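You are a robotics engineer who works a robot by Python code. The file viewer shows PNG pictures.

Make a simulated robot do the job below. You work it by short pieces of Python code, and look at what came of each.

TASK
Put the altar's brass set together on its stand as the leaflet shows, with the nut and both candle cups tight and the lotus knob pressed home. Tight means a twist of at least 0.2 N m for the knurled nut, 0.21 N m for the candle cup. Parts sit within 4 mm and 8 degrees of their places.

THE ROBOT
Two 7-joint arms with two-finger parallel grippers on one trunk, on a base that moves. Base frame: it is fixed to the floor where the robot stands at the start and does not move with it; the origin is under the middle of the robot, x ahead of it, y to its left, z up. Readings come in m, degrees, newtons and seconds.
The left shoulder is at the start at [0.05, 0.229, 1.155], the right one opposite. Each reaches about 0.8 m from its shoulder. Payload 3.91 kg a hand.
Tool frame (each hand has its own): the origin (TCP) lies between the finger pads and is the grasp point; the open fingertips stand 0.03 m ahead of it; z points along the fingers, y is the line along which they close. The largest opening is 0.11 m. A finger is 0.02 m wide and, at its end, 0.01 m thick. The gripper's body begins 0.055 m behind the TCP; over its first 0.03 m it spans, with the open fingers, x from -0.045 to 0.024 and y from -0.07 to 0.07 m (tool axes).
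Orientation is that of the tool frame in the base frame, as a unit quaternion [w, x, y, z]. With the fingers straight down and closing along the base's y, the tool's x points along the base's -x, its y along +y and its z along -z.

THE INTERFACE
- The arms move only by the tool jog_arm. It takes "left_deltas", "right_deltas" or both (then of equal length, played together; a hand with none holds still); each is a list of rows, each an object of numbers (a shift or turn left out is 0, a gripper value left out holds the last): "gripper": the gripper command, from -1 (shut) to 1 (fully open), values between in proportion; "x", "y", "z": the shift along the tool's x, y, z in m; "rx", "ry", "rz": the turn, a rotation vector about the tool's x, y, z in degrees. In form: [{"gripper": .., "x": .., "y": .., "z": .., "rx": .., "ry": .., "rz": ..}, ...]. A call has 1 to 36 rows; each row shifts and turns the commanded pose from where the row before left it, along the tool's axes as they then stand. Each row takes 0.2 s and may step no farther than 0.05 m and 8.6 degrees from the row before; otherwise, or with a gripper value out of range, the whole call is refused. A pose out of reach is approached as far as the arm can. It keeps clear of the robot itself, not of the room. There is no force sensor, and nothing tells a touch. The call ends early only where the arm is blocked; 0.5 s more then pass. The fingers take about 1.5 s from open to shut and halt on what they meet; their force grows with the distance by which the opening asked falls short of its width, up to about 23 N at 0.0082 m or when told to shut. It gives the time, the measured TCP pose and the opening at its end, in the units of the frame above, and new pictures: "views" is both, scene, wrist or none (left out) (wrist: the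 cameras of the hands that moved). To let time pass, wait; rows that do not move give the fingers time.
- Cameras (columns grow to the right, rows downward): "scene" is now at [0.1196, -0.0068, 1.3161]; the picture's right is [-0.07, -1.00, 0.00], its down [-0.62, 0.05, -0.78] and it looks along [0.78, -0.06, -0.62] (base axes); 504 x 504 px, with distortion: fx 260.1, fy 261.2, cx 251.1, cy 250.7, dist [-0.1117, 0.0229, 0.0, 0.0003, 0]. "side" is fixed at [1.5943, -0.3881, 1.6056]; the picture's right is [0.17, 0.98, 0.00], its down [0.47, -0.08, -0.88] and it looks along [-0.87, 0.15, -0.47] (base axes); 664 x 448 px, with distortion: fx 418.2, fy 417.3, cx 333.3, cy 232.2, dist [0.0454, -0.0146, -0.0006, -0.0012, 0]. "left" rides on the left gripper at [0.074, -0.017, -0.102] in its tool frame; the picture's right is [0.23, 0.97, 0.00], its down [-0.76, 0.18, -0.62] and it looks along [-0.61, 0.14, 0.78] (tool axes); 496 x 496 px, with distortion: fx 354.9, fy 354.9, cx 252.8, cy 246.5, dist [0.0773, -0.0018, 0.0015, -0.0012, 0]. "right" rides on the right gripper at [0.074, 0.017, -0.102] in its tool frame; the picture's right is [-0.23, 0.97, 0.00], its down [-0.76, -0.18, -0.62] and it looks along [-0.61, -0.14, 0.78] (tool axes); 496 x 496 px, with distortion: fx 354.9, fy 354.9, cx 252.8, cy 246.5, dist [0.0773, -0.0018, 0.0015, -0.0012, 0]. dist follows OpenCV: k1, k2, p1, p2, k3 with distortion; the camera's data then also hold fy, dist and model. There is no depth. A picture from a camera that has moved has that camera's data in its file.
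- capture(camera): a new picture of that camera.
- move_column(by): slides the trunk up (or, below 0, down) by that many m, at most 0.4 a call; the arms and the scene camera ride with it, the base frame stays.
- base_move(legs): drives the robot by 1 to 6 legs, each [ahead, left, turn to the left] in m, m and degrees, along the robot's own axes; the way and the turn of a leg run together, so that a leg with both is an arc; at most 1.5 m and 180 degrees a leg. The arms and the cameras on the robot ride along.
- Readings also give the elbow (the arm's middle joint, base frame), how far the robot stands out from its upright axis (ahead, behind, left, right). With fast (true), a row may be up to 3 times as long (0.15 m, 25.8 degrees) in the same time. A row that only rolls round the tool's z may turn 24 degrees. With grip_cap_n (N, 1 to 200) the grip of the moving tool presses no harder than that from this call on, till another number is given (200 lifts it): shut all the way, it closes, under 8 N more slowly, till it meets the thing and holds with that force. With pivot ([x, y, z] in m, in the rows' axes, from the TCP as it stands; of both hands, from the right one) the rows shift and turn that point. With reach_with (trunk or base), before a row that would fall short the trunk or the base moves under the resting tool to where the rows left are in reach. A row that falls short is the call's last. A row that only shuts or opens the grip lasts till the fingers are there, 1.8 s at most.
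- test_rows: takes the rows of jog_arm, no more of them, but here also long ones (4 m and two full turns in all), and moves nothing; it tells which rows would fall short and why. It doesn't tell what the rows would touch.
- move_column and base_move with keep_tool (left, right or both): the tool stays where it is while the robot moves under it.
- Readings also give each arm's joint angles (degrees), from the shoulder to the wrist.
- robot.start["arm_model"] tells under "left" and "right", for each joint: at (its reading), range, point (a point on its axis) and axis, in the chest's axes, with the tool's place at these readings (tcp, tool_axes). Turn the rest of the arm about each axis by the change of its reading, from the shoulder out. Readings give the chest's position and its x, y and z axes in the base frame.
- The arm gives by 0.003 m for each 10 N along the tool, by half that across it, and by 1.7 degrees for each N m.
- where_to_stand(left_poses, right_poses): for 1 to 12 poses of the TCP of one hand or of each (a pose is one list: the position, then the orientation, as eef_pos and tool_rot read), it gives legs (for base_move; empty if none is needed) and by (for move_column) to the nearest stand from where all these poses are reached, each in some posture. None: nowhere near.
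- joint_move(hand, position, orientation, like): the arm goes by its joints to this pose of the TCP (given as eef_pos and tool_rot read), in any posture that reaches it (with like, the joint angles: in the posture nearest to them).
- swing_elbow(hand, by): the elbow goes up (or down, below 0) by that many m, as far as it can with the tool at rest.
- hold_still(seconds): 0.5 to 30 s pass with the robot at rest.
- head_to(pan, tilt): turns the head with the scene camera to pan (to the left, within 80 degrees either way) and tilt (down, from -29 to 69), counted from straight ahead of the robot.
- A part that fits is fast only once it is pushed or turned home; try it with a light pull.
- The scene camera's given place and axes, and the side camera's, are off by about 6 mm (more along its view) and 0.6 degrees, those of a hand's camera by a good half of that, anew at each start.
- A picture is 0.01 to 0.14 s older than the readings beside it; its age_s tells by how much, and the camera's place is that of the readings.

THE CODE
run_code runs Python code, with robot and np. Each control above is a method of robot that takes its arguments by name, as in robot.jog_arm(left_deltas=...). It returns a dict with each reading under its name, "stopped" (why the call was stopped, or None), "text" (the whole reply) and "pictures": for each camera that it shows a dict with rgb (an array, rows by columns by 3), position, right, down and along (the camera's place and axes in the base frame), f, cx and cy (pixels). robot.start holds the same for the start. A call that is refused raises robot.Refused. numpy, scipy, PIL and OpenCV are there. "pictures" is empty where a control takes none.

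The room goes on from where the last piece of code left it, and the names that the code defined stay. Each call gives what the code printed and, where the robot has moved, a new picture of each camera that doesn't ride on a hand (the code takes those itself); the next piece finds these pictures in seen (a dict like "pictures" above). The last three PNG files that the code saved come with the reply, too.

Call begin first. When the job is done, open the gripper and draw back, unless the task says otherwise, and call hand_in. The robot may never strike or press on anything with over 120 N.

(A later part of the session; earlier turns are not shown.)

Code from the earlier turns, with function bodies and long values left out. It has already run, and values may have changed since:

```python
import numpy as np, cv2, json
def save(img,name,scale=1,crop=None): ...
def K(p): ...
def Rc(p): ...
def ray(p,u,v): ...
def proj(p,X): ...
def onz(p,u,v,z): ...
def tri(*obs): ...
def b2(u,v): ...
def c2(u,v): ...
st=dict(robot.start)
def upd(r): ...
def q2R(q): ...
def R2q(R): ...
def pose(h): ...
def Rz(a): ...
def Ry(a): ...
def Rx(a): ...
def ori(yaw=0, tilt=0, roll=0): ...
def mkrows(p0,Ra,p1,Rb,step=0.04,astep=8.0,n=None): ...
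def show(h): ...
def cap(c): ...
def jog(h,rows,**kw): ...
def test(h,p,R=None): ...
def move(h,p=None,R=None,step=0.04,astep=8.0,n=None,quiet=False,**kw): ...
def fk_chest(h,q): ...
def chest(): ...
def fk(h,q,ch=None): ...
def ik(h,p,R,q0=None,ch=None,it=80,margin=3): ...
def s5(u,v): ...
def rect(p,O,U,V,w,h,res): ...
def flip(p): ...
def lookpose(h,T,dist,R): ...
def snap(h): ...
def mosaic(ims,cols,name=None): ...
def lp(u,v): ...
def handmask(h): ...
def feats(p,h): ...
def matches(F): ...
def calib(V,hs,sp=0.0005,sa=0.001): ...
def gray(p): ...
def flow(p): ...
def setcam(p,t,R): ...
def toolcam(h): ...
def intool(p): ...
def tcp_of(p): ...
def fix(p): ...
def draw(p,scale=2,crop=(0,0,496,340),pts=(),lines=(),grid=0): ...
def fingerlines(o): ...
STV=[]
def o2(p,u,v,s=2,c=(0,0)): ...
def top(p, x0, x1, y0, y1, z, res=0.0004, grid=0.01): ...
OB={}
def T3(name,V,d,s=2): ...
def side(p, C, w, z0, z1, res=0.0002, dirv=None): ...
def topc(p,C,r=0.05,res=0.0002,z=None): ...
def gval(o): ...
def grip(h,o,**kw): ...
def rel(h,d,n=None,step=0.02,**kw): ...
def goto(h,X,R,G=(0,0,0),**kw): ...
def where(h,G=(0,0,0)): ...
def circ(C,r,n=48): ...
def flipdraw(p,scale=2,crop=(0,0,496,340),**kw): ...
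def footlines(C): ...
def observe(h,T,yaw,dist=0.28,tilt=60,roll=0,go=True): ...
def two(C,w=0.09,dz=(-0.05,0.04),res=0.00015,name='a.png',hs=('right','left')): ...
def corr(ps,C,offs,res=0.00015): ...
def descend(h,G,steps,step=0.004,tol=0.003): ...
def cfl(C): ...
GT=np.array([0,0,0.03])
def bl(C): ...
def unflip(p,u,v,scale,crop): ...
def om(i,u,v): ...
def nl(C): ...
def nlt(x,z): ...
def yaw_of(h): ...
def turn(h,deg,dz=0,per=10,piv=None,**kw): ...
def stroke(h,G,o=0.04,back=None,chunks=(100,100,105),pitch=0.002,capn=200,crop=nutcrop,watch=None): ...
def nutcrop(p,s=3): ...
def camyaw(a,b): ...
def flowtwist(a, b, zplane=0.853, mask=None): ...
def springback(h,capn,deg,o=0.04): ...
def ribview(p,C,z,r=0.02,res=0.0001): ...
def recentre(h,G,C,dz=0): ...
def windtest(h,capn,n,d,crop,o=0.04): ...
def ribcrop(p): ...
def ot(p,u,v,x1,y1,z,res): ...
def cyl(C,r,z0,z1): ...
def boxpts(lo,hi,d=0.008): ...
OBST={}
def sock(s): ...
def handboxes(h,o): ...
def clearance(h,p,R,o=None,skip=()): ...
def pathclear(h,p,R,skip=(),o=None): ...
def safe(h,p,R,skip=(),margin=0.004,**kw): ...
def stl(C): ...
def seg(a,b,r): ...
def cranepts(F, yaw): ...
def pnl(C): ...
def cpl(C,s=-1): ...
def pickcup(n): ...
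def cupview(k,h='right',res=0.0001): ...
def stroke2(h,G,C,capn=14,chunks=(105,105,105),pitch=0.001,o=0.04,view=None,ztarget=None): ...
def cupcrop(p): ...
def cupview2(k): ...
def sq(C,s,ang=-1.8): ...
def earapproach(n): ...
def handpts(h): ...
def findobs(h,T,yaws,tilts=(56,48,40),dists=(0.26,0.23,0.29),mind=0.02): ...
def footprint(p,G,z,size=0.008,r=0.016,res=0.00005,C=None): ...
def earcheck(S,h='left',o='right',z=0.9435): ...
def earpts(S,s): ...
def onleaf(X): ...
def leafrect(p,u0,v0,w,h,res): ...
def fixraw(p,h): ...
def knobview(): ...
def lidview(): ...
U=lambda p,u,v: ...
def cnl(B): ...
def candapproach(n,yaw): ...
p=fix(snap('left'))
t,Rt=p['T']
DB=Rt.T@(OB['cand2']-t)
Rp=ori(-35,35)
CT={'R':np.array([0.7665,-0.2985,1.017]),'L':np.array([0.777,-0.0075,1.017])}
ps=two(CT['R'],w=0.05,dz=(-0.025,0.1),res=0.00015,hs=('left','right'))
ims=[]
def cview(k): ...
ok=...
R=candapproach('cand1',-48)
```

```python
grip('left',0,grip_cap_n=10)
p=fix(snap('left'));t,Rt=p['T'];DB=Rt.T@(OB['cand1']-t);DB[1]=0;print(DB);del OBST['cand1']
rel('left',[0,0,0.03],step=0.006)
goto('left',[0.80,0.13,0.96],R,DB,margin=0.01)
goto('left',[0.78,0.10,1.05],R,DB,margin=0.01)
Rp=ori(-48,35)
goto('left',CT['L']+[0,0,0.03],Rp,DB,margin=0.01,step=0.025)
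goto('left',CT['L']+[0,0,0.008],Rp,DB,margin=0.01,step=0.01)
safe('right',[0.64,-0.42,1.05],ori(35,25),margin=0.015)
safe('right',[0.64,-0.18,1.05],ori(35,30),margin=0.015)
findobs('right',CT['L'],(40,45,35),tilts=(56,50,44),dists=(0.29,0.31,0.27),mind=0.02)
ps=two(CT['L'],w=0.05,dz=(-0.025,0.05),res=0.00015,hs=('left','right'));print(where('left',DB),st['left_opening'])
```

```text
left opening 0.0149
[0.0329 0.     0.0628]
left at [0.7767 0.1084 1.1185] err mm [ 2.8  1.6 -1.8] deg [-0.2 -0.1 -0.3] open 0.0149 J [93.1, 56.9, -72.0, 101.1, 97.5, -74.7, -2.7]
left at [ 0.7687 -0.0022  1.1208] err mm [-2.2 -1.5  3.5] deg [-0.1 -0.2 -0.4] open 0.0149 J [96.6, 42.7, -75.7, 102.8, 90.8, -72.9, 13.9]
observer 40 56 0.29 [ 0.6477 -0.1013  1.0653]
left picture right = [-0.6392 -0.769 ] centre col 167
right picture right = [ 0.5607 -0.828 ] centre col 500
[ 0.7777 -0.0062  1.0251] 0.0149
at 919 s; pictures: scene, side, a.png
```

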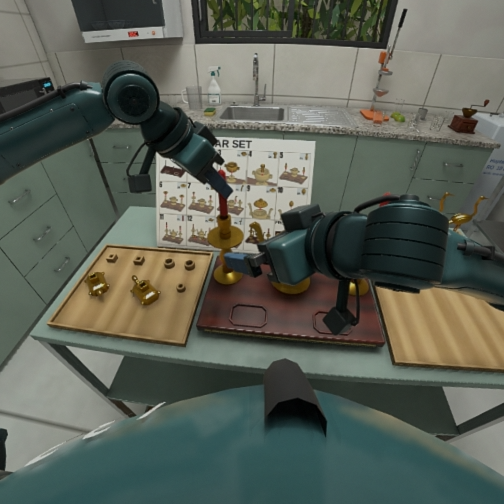

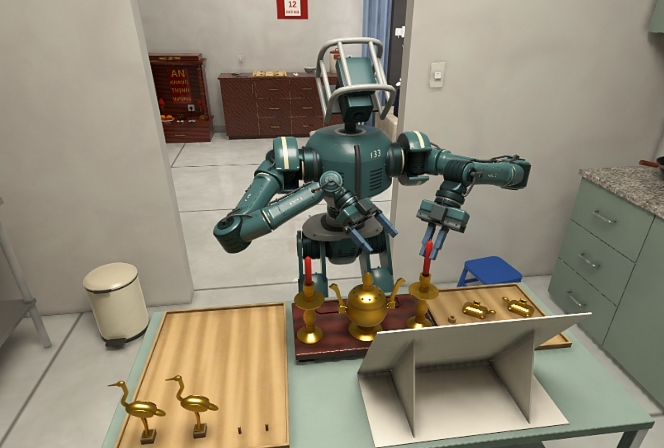

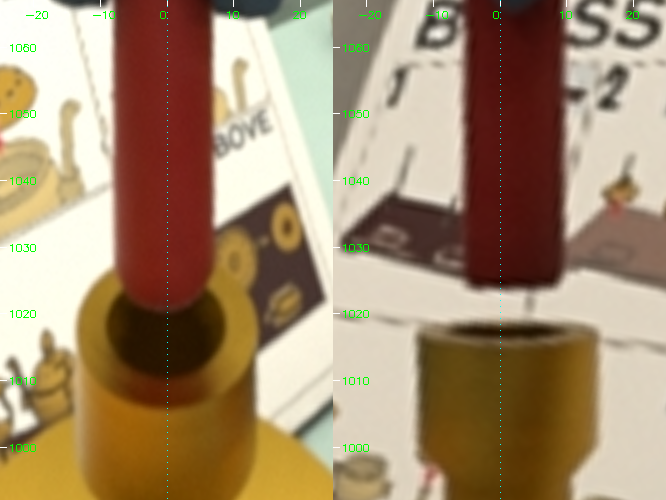

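```python
rel('left',corr(ps,CT['L'],[-1.5,6.5]))
z=where('left',DB)[2]
ok=descend('left',DB,[0.009,0.005,0.005,z-0.019-1.0015],step=0.002,tol=0.0035)
a=cview('L')
if where('left',DB)[2]<1.0055:
    grip('left',0.036);jog('left',[{'z':-0.015}]*4);OBST['candL']=cyl(CT['L'],0.008,1.0,1.098)
save(np.hstack([a,cview('L')]),'a.png')
```

```text
correction mm [-0.9746  0.5175]
down 9.0 [ 0.7761 -0.0074  1.0158] lag mm -0.9
down 14.0 [ 0.7757 -0.0067  1.0099] lag mm -1.7
down 19.0 [ 0.7768 -0.0062  1.0058] lag mm -0.8
down 24.1 [ 0.7764 -0.006   1.003 ] lag mm 1.5
left opening 0.036
at 926 s; pictures: scene, side, a.png
```

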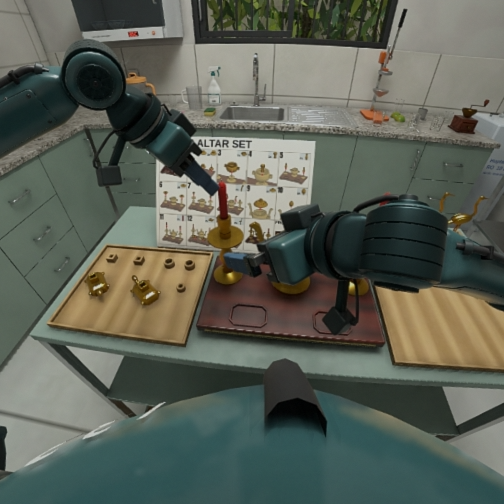

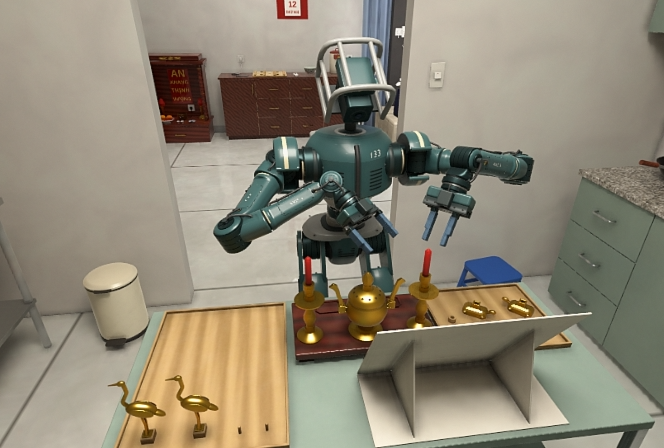

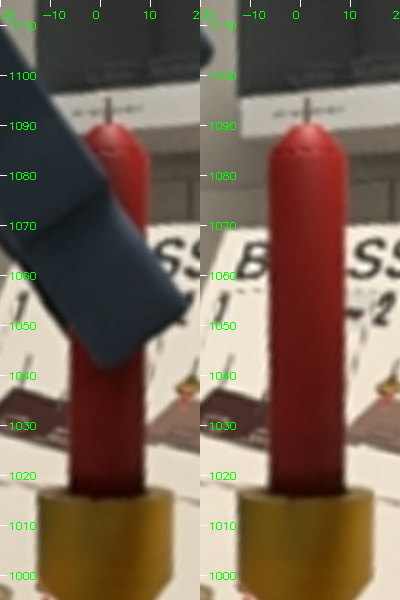

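```python
safe('right',[0.64,-0.20,1.05],ori(35,30),margin=0.015)
safe('right',[0.64,-0.42,1.05],ori(35,25),margin=0.015)
grip('left',0.11,grip_cap_n=200)
safe('left',[0.70,0.18,1.05],ori(-30,15),margin=0.012)
TV={}
for n,yaw in[('tur1',-20),('tur2',-20)]:
    R=ori(yaw,-5);safe('left',lookpose('left',OB[n]+Rz(yaw)@[0.02,0,0],0.22,R),R,margin=0.012);TV[n]=fix(snap('left'))
_=mosaic([topc(TV[n],OB[n],0.06,0.00016,z=0.8625) for n in('tur1','tur2')],2,'a.png');print(OB['tur1'],OB['tur2'])
R=ori(-48,45);safe('left',lookpose('left',OB['tur1']-[0,0,0.015],0.25,R),R,margin=0.012);p=fix(snap('left'))
save(side(p,OB['tur1'],0.11,0.81,0.875,0.000125),'b.png');print(p['position'])
save(top(STV[0],0.62,0.71,-0.29,-0.02,0.857,0.0002),'c.png')
```

```text
right at [ 0.6359 -0.418   1.0495] err mm [-4.1  2.  -0.5] deg [ 0.1 -0.1  0.1] open 0.1099 J [58.1, 88.0, -44.0, 128.0, 95.6, -76.6, 5.3]
left opening 0.1098
left at [0.7458 0.3061 0.9583] err mm [ 3.5 -1.6 -1.9] deg [ 0.2  0.1 -0.2] open 0.1098 J [88.0, 61.1, -88.5, 82.0, 89.1, -94.7, 1.0]
[0.7219 0.183  0.8623] [0.7353 0.315  0.8628]
[0.5425 0.3382 0.9263]
at 937 s; pictures: scene, side, a.png, b.png, c.png
```

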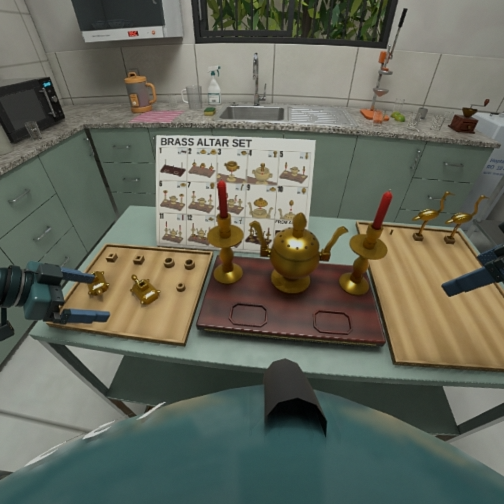

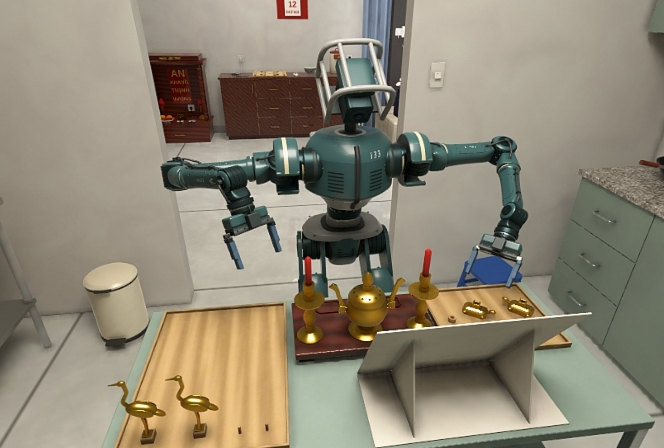

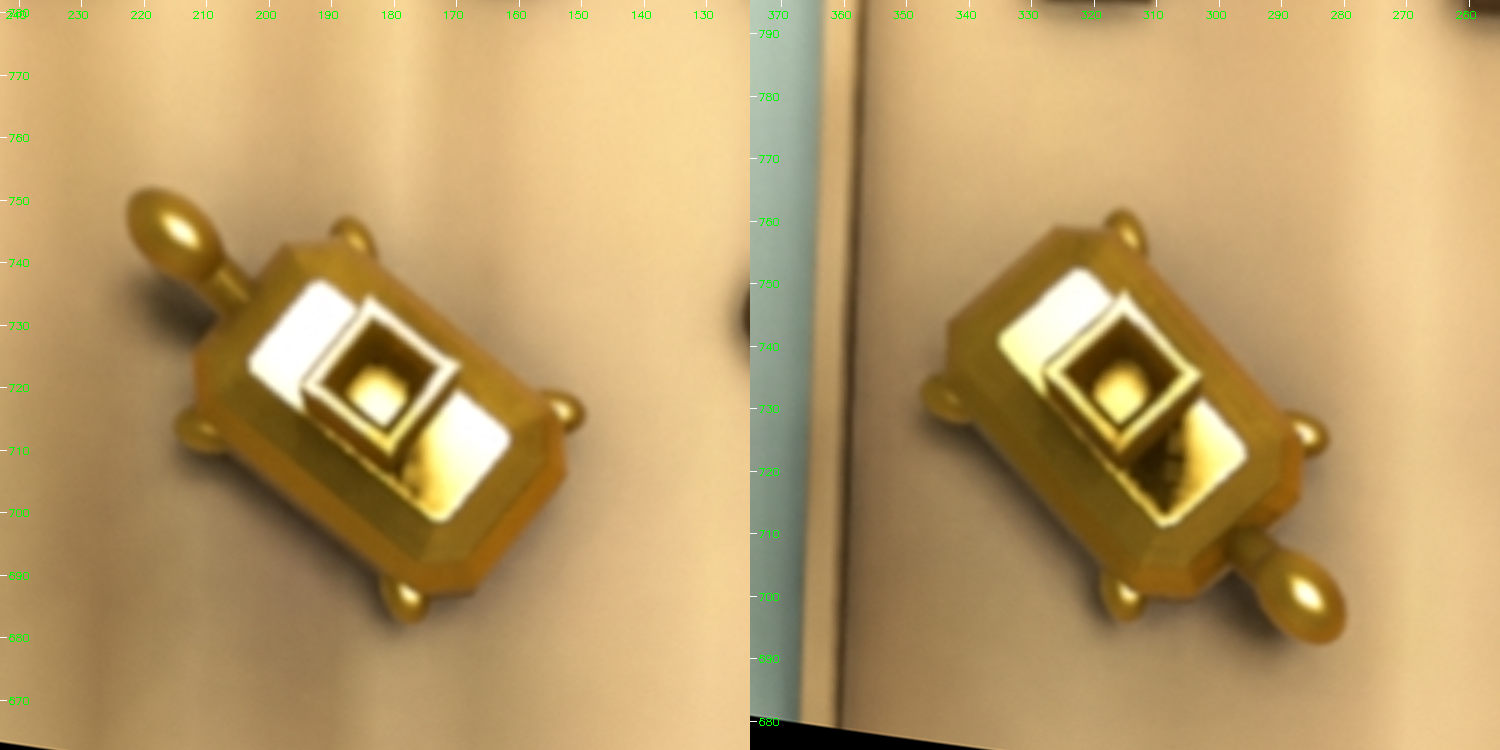

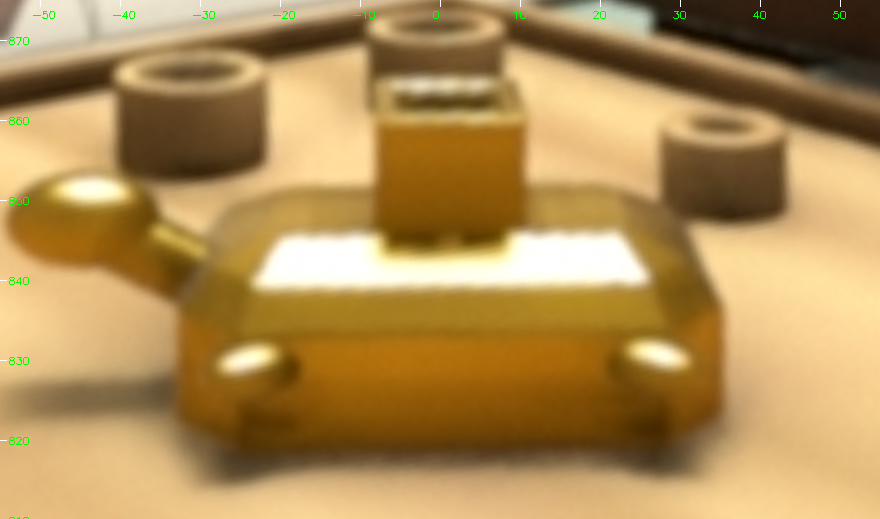

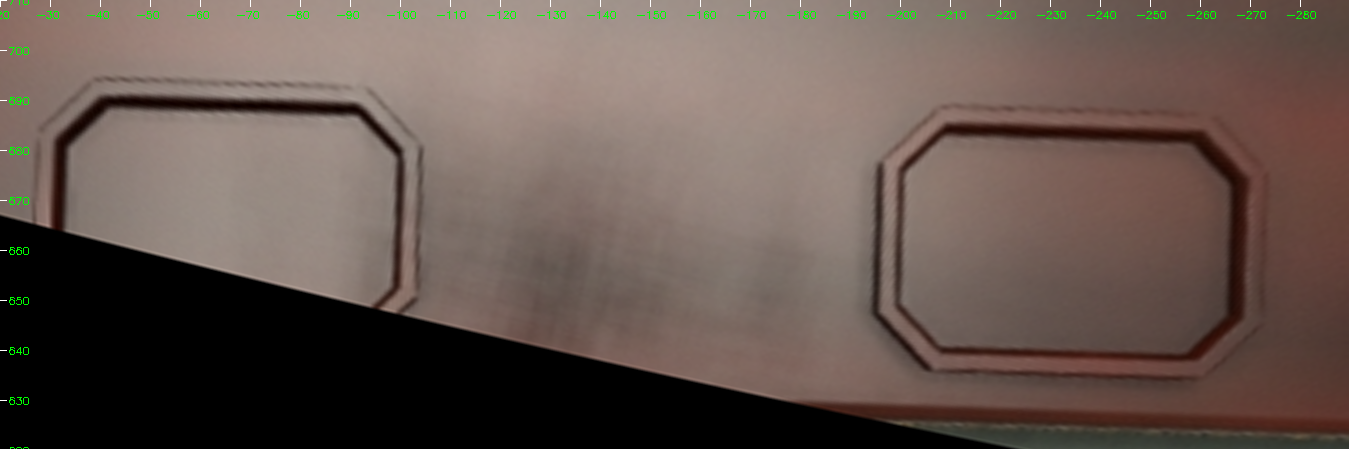

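```python
OB['tur1']=np.array([0.7219,0.1822,0.8625]);OB['tur2']=np.array([0.7355,0.3152,0.8625]);HD={'tur1':51.5,'tur2':-137.6}
FR={'R':np.array([0.6615,-0.2348,0.8535]),'L':np.array([0.6667,-0.0655,0.8535])}
def octa(C,L,W,c,ang):
    P=np.array([[L/2,W/2-c],[L/2-c,W/2],[c-L/2,W/2],[-L/2,W/2-c],[-L/2,c-W/2],[c-L/2,-W/2],[L/2-c,-W/2],[L/2,c-W/2],[L/2,W/2-c]])
    return np.array(C)+np.c_[P,0*P[:,0]]@Rz(ang).T
def tul(C,a): return [sq(C,0.018,a),octa(C-[0,0,0.034],0.066,0.042,0.008,a)]
def turapproach(n,yaw):
    R=ori(yaw,15);X=OB[n]-[0,0,0.0095]
    goto('left',X+[0,0,0.06],R,GT,margin=0.01);grip('left',0.036)
    goto('left',X+[0,0,0.016],R,GT,step=0.015,skip=(n,));goto('left',X,R,GT,step=0.006,skip=(n,))
    p=fix(snap('left'));t,Rt=p['T'];print('socket top in tool',Rt.T@(OB[n]-t))
    save(flipdraw(p,3,(120,40,400,260),lines=tul(OB[n],HD[n])),'a.png');return R
safe('left',[0.66,0.22,0.98],ori(-40,20),margin=0.012)
R=turapproach('tur1',HD['tur1']-90)
```

```text
left at [0.7185 0.186  0.9401] err mm [ 2.7 -1.  -1.9] deg [-0.4  0.  -0.2] open 0.1098 J [81.4, 67.2, -85.0, 109.8, 85.1, -73.2, 4.2]
left opening 0.0363
socket top in tool [-0.001   0.0017  0.0212]
at 942 s; pictures: scene, side, a.png
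```

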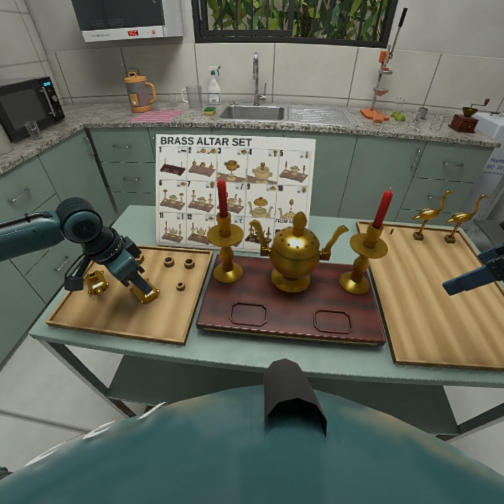

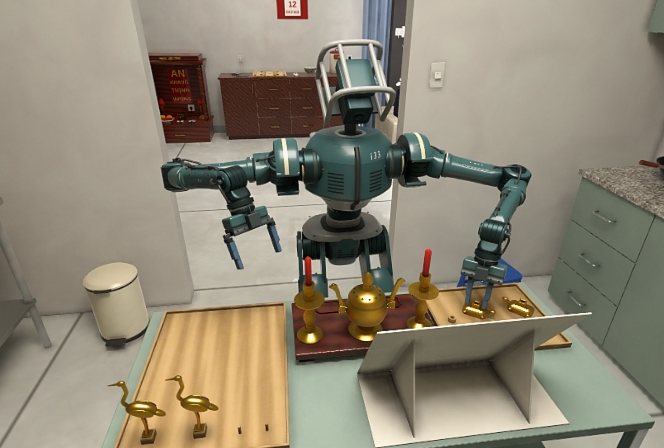

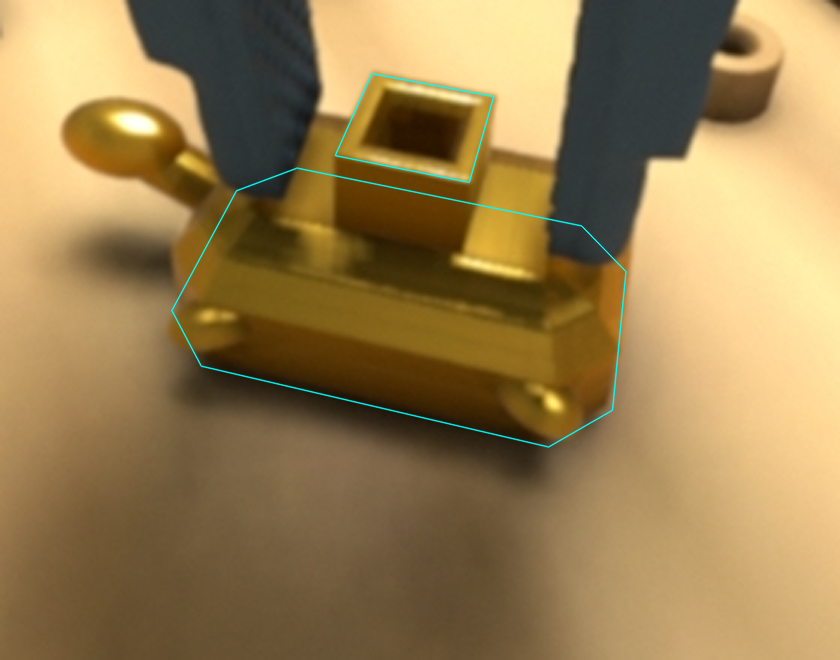

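```python
import inspect
print(OBST.keys())
print(pose('left'), pose('right'))
p=snap('left'); save(p['rgb'],'a.png')
```

```text
dict_keys(['leaflet', 'rodL', 'rodR', 'bowl', 'crane1', 'crane2', 'stand', 'table', 'tur1', 'tur2', 'earR', 'earL', 'lidon', 'candR', 'candL'])
(array([0.7166, 0.1846, 0.8826]), array([[-0.7555,  0.6232,  0.2019],
       [ 0.6004,  0.782 , -0.1671],
       [-0.2621, -0.005 , -0.965 ]])) (array([ 0.6357, -0.418 ,  1.0494]), array([[-0.7408, -0.5744,  0.3482],
       [-0.5195,  0.8186,  0.245 ],
       [-0.4258,  0.0006, -0.9048]]))
at 942 s; pictures: a.png
```

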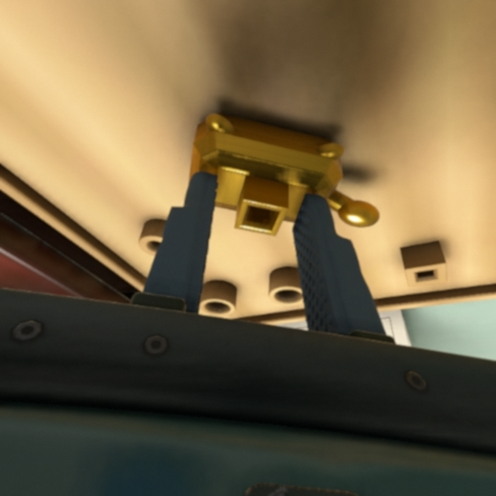

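```python
jog('left',[{'y':0.0015}]);grip('left',0)
p=fix(snap('left'));t,Rt=p['T'];S=Rt.T@(OB['tur1']-t);print(S)
S[1]=0;GB=S+Rt.T@np.array([0,0,-0.034]);print(GB)
save(flipdraw(p,3,(120,40,400,260),lines=tul(t+Rt@S,HD['tur1'])),'a.png')
```

```text
left opening 0.0187
[-0.001   0.0005  0.0204]
[0.0079 0.0002 0.0532]
at 943 s; pictures: scene, side, a.png
```

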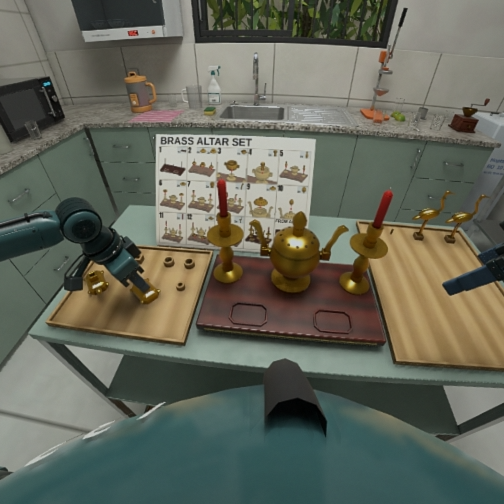

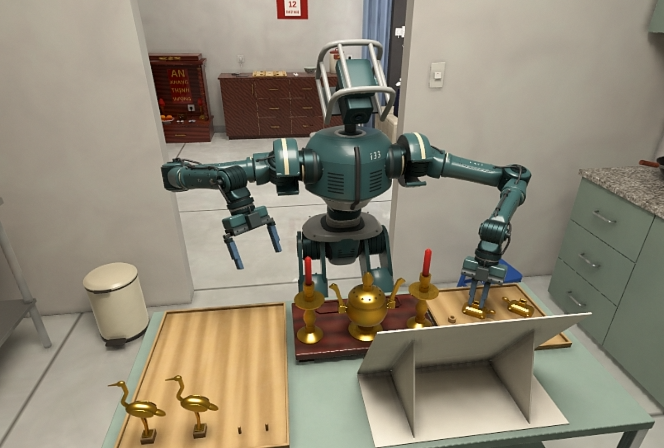

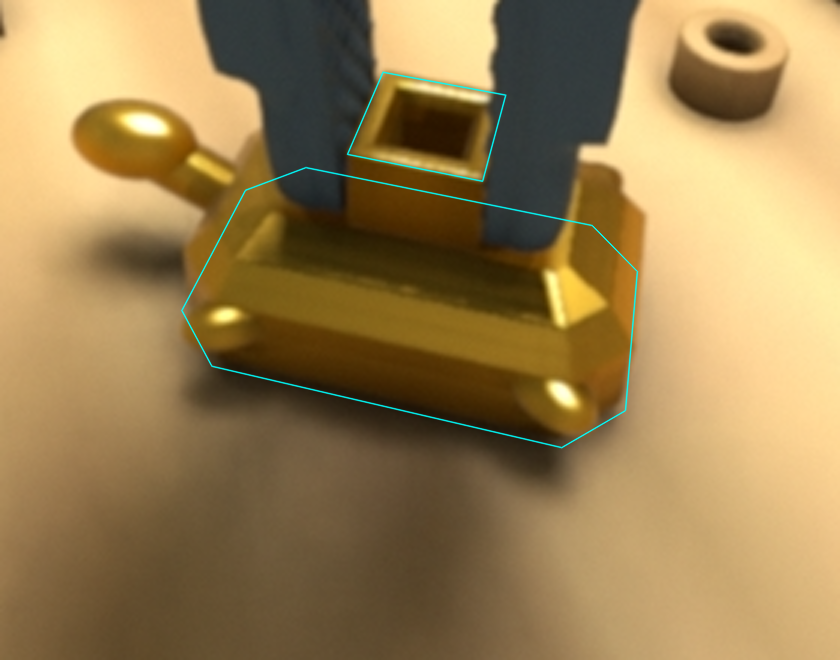

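```python
del OBST['tur1']
rel('left',[0,0,0.012],step=0.006);rel('left',[0,0,0.055],step=0.02)
p=fix(snap('left'));t,Rt=p['T'];save(flipdraw(p,3,(120,40,400,260),lines=tul(t+Rt@S,HD['tur1'])),'a.png')
R=ori(-1.8,15)
for X in [(0.65,0.1,0.895),(0.65,-0.0655,0.895),(0.65,-0.2348,0.895),np.array(FR['R'])+[0,0,0.012],FR['R']]:
    q=np.array(X)-R@GB;print(X,test('left',q,R)['text'][:150],clearance('left',q,R,0.019,()))
```

```text
(0.65, 0.1, 0.895) every row is in reach (np.float64(0.07686791273142243), 'stand', 'tip-1')
(0.65, -0.0655, 0.895) every row is in reach (np.float64(0.061879236946811765), 'stand', 'tip-1')
(0.65, -0.2348, 0.895) every row is in reach (np.float64(0.061883899091713365), 'stand', 'tip-1')
[ 0.6615 -0.2348  0.8655] every row is in reach (np.float64(0.03243562559641197), 'stand', 'tip-1')
[ 0.6615 -0.2348  0.8535] every row is in reach (np.float64(0.02047238290783197), 'stand', 'tip-1')
at 945 s; pictures: scene, side, a.png
```

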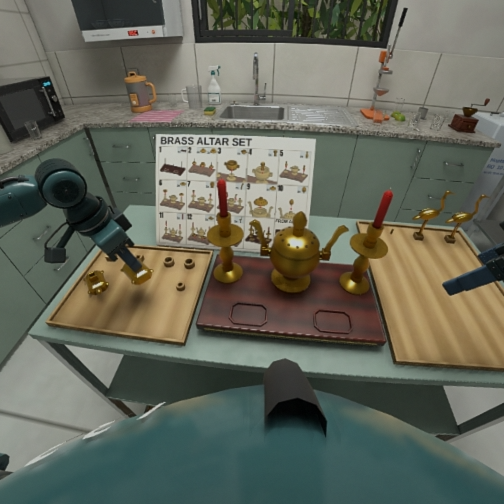

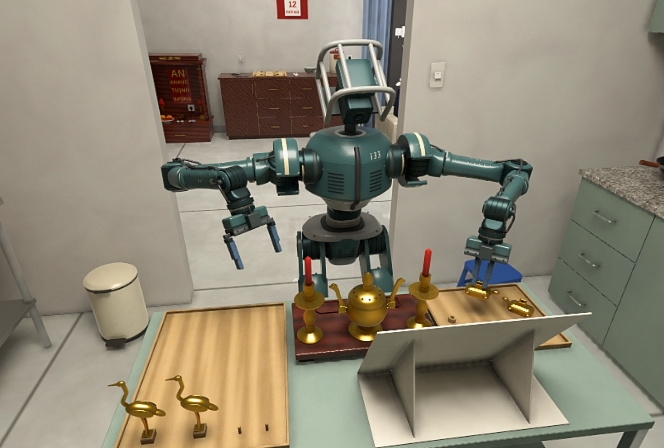

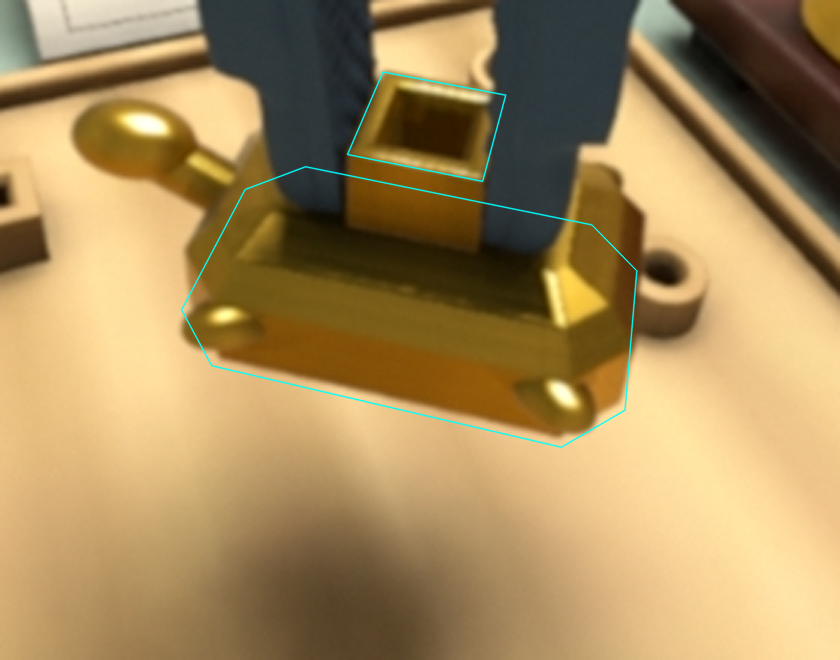

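```python
OBST['other']=handpts('right')
goto('left',(0.65,0.12,0.895),R,GB,margin=0.015,step=0.03)
goto('left',(0.65,-0.2348,0.895),R,GB,margin=0.015,step=0.03)
goto('left',np.array(FR['R'])+[0,0,0.014],R,GB,margin=0.01,step=0.012)
del OBST['other']
def turview(h='left',k='R',hd=88.2):
    p=fix(snap(h));B=where('left',GB);F=np.array(FR[k])
    return p,[octa(B,0.066,0.042,0.008,hd),octa(F+[0,0,0.004],0.070,0.046,0.008,hd)]
p,L=turview();save(flipdraw(p,3,(120,20,400,240),lines=L),'a.png');print(where('left',GB),st['left_joints'] if 'left_joints' in st else [k for k in st])
```

```text
left at [0.6448 0.1212 0.9458] err mm [ 0.9  1.2 -2.6] deg [ 0.1 -0.3  0.3] open 0.0187 J [81.1, 62.4, -86.0, 131.1, 70.1, -84.1, 68.0]
[ 0.6608 -0.2335  0.8668] ['stopped', 'text', 't', 'left_eef_pos', 'left_tool_rot', 'left_opening', 'left_joint angles', 'left_elbow', 'right_eef_pos', 'right_tool_rot', 'right_opening', 'right_joint angles', 'right_elbow', 'trunk travel left (down, up)', 'robot x, y, heading', 'stands out', 'chest position', 'chest axes', 'head pan, tilt', 'pictures', 'arm_model', 'right hand out of reach, approached as far as the arm can', "right joints allow a turn about the tool's z of", "left joints allow a turn about the tool's z of"]
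at 950 s; pictures: scene, side, a.png
```

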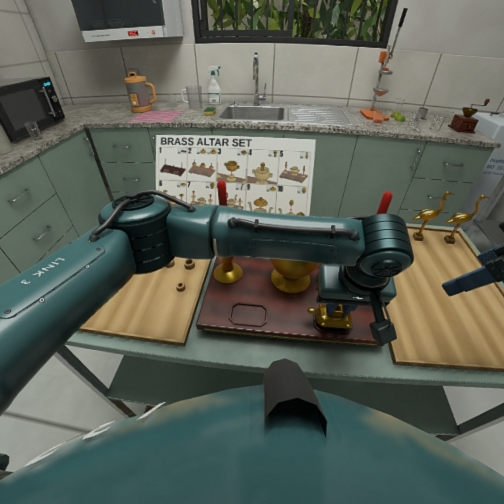

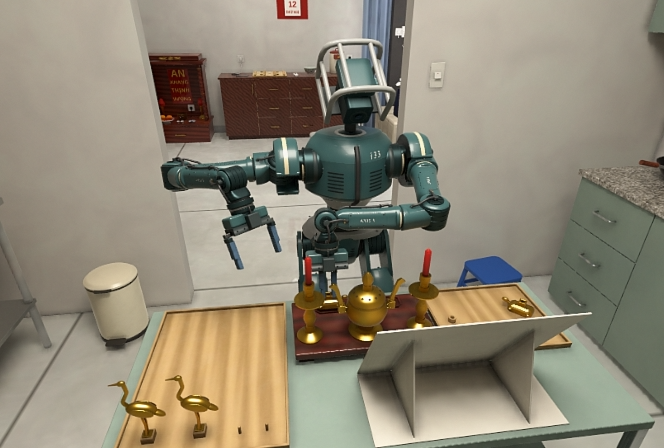

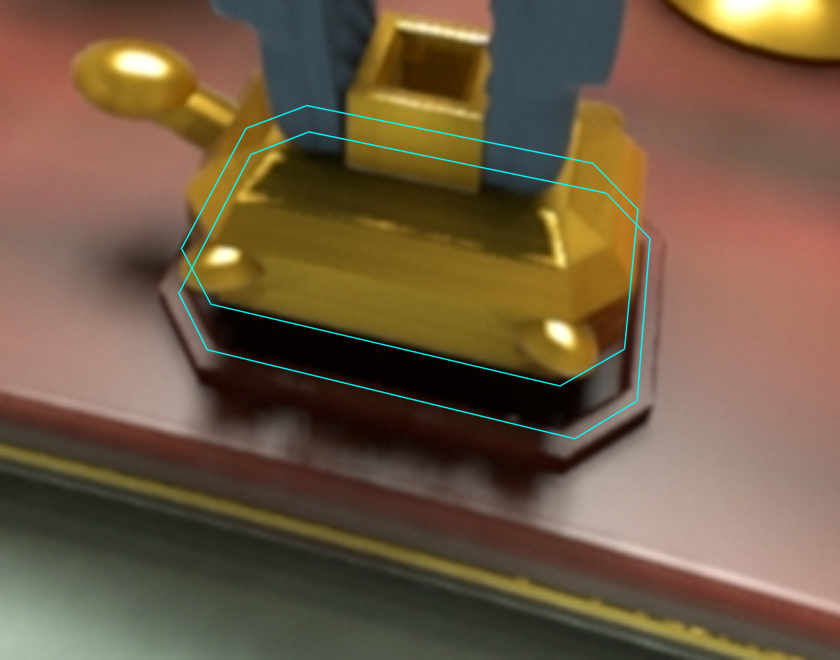

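```python
F=np.array(FR['R']);B=where('left',GB);rel('left',F+[0,0,0.008]-B,step=0.004);print(where('left',GB))
ok=findobs('right',F+[0,0,0.01],(80,70,60),tilts=(48,40,56),dists=(0.26,0.29,0.23))
p,L=turview();a=flipdraw(p,3,(120,20,400,240),lines=L);save(a,'a.png')
if ok:
    q=fix(snap('right'));u,v=proj(q,F);u,v=int(u),int(v);print(u,v);save(flipdraw(q,5,(u-80,v-70,u+80,v+70),lines=L),'b.png')
```

```text
[ 0.6607 -0.2354  0.8625]
observer 80 48 0.26 [ 0.632  -0.3539  0.9249]
right at [ 0.6372 -0.3579  0.9259] err mm [ 5.2 -4.   1. ] deg [-0.1 -0.   0.1] open 0.1099 J [47.0, 82.6, -63.2, 114.6, 123.7, -51.3, -69.1]
255 156
at 953 s; pictures: scene, side, a.png, b.png
```

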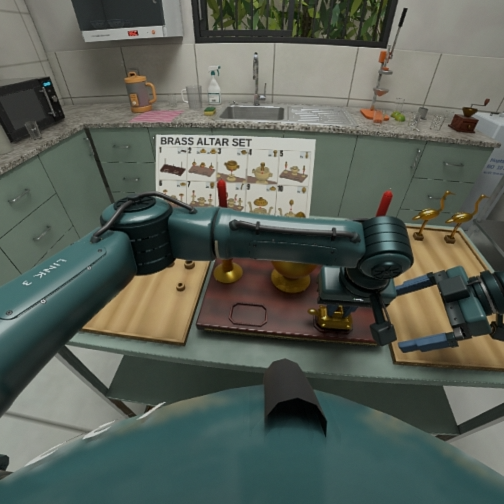

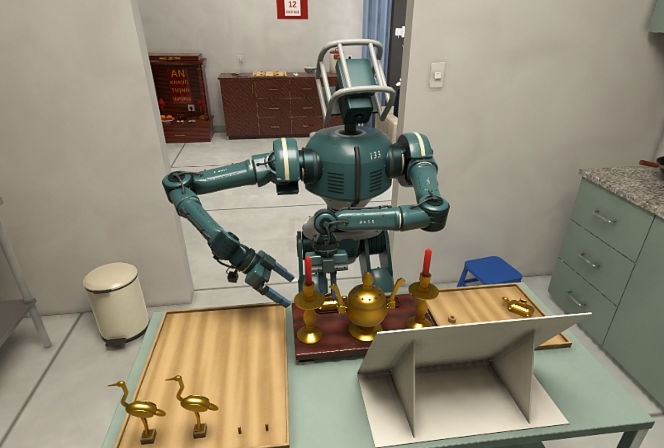

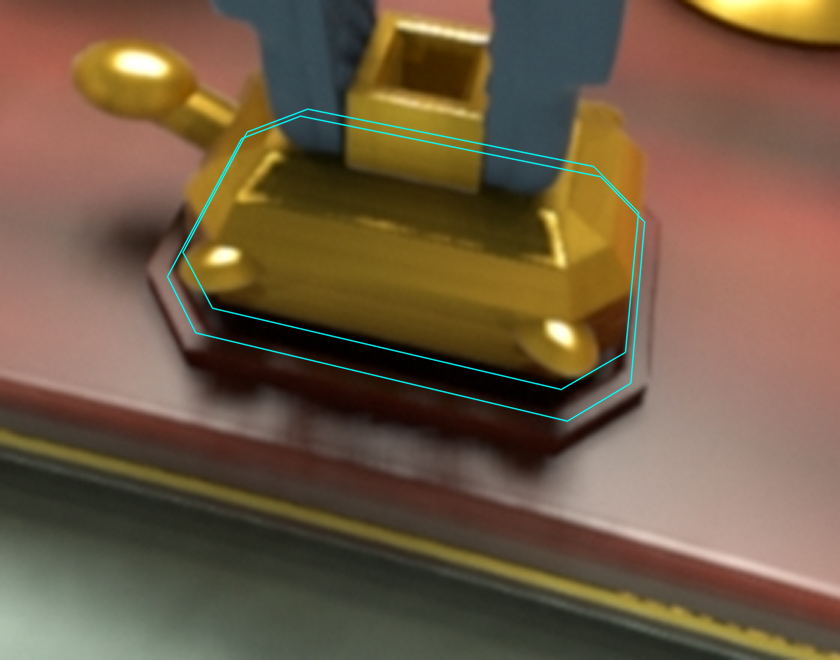

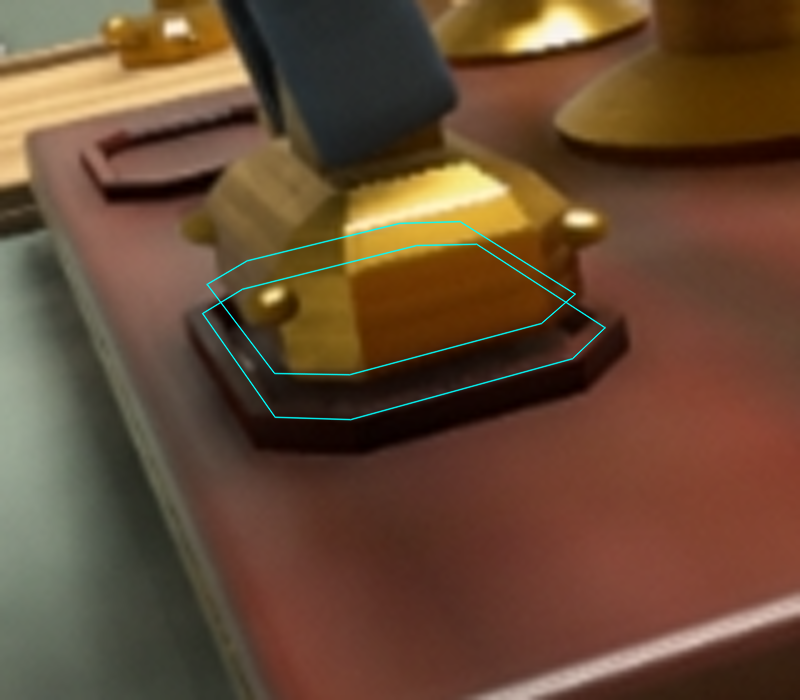

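```python
rel('left',[0.0,0.0003,0],step=0.004)
descend('left',GB,[0.004,0.003,0.0025],step=0.003)
def turboth(k='R',hd=88.2):
    p,L=turview('left',k,hd);save(flipdraw(p,3,(120,20,400,240),lines=L[:1]),'a.png');F=np.array(FR[k])
    q=fix(snap('right'));u,v=proj(q,F);u,v=int(u),int(v);save(flipdraw(q,5,(max(0,u-80),max(0,v-70),u+80,v+70)),'b.png')
turboth()
```

```text
down 4.0 [ 0.6608 -0.2347  0.8583] lag mm -0.1
down 7.0 [ 0.6611 -0.2338  0.8583] lag mm 2.9
down 9.5 [ 0.6607 -0.2346  0.8554] lag mm 2.5
at 955 s; pictures: scene, side, a.png, b.png
```

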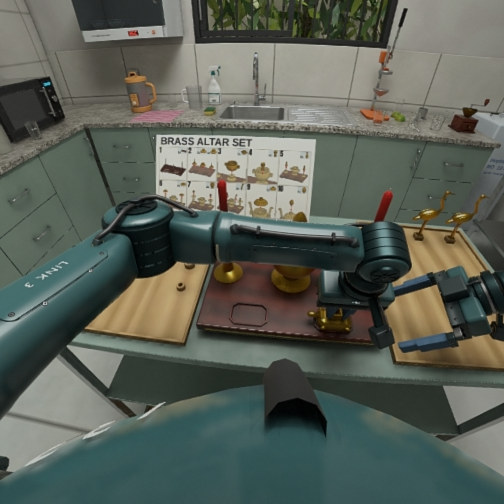

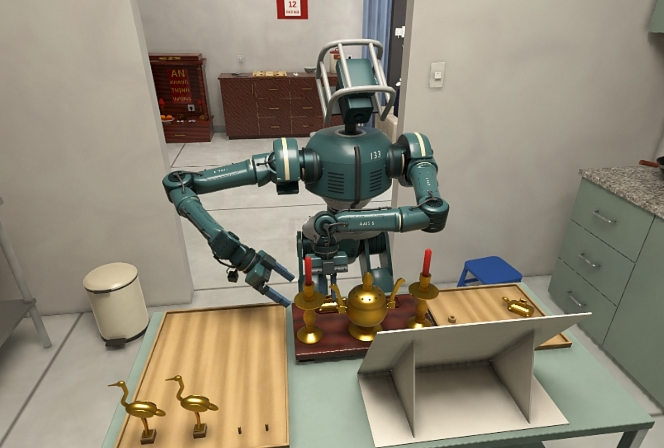

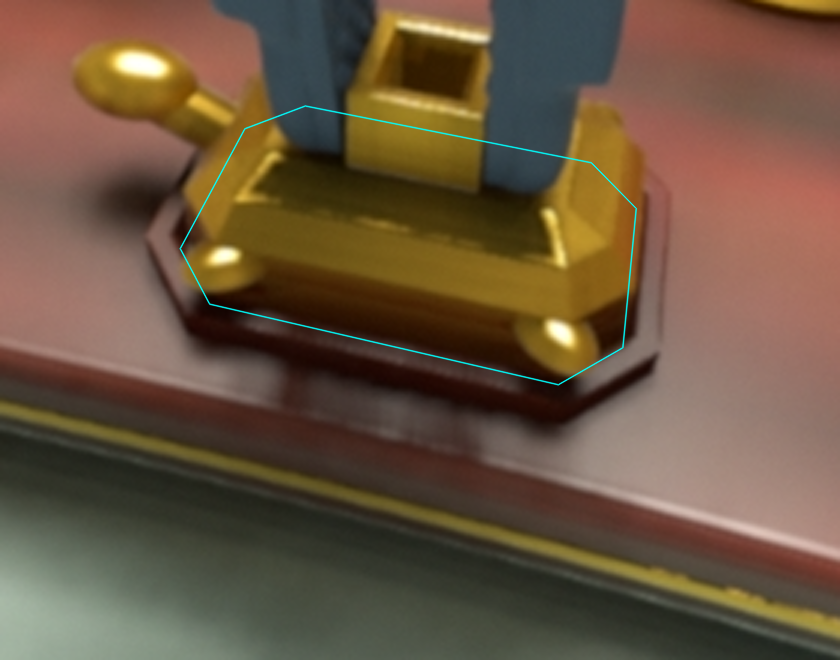

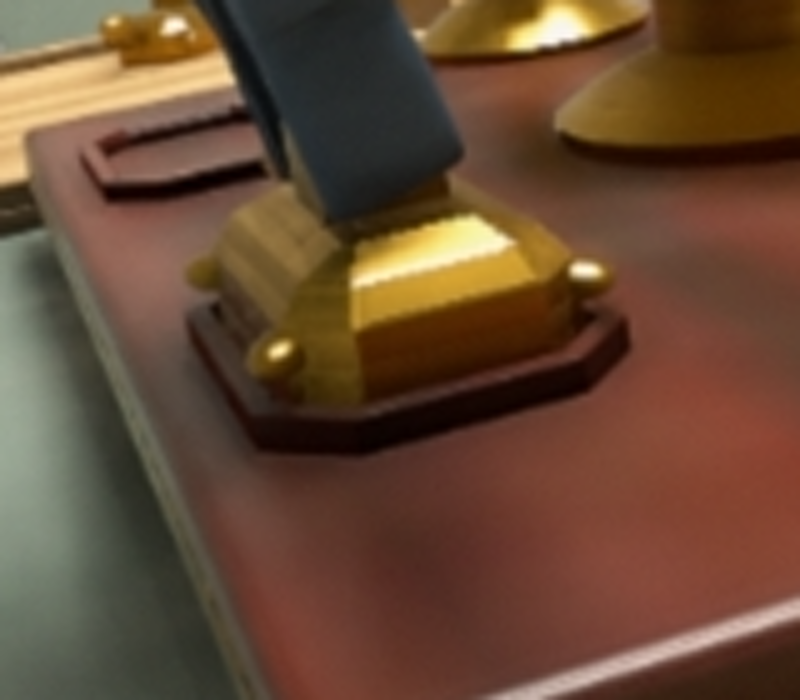

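```python
q0=fix(snap('right'))
descend('left',GB,[0.002],step=0.003)
q1=fix(snap('right'))
grip('left',0.036)
q2=fix(snap('right'))
u,v=[int(x) for x in proj(q0,F)]
mosaic([flipdraw(q,4,(u-70,v-60,u+70,v+60)) for q in (q0,q1,q2)],3,'b.png')
p=fix(snap('left'));save(flipdraw(p,3,(120,20,400,240),lines=tul(F+[0,0,0.034],88.2)),'a.png')
```

```text
down 2.0 [ 0.6606 -0.2347  0.8551] lag mm 1.7
left opening 0.0346
at 956 s; pictures: scene, side, b.png, a.png
```

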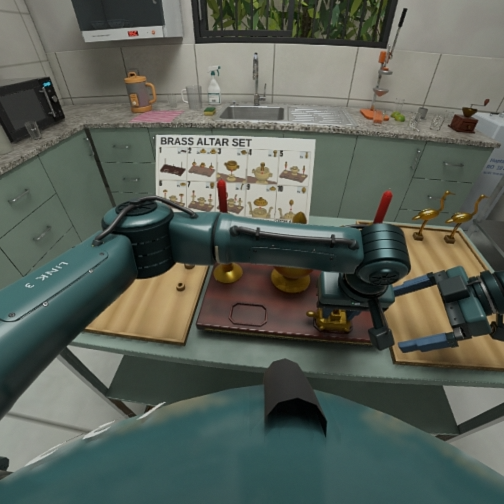

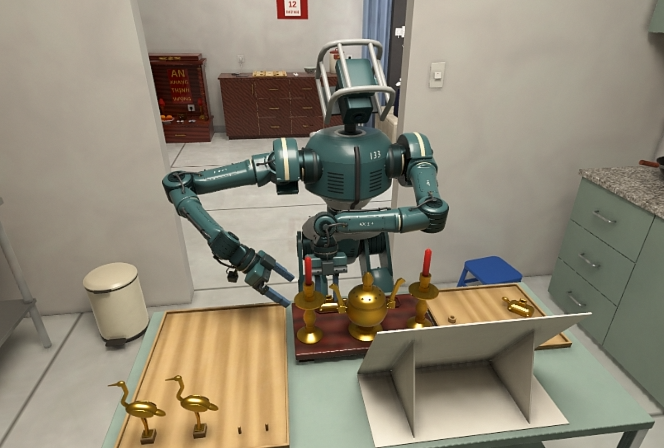

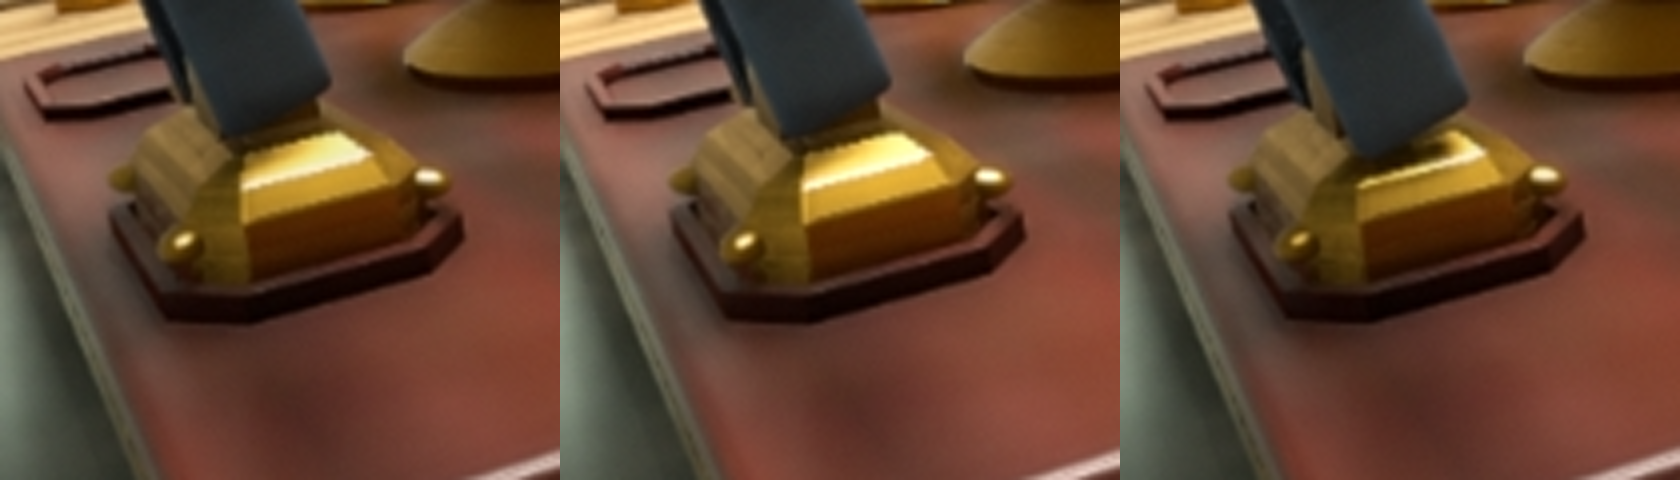

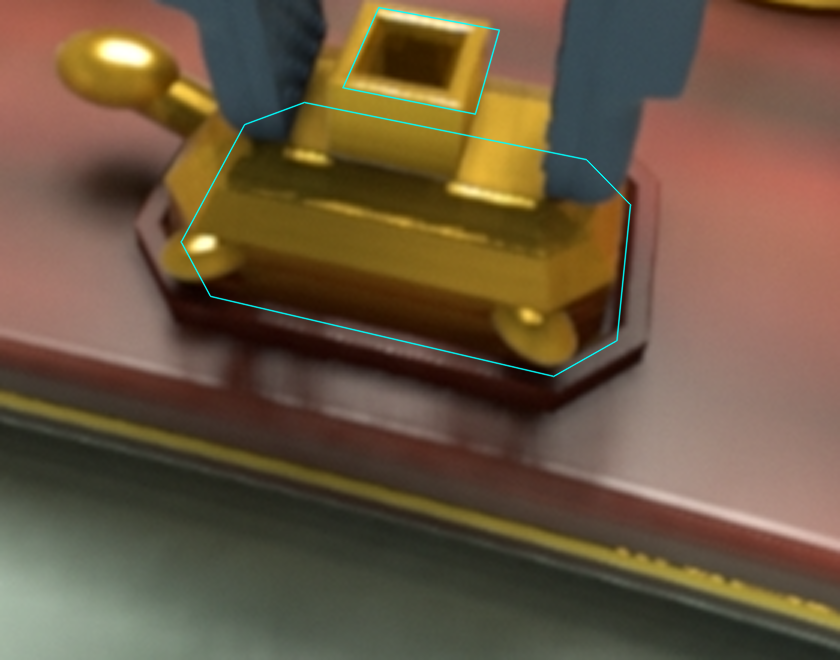

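```python
rel('left',[0,0,0.02],step=0.007);rel('left',[-0.01,0,0.03],step=0.02)
pR1=fix(snap('left'));qR1=fix(snap('right'))
SOCK={'R':F+[0,0.001,0.034]}
def turpts(C,a):
    return np.vstack([boxpts([-.033,-.021,0],[.033,.021,.022]),boxpts([-.009,-.009,.02],[.009,.009,.034]),seg([.033,0,.015],[.055,0,.028],.007)])@Rz(a).T+C
OBST['turR']=turpts(F,88.2)
save(flipdraw(pR1,3,(120,0,400,220),lines=tul(SOCK['R'],88.2)),'b.png')
goto('left',(0.65,0.12,0.90),R,GB,margin=0.015,step=0.04)
R=turapproach('tur2',HD['tur2']+90)
```

```text
left at [0.6409 0.1203 0.9584] err mm [-3.   0.3  5. ] deg [0.2 0.2 0.1] open 0.0356 J [81.7, 62.5, -83.5, 131.8, 72.8, -86.4, 67.7]
left opening 0.0356
socket top in tool [-0.0032  0.0012  0.02  ]
at 965 s; pictures: scene, side, b.png, a.png
```

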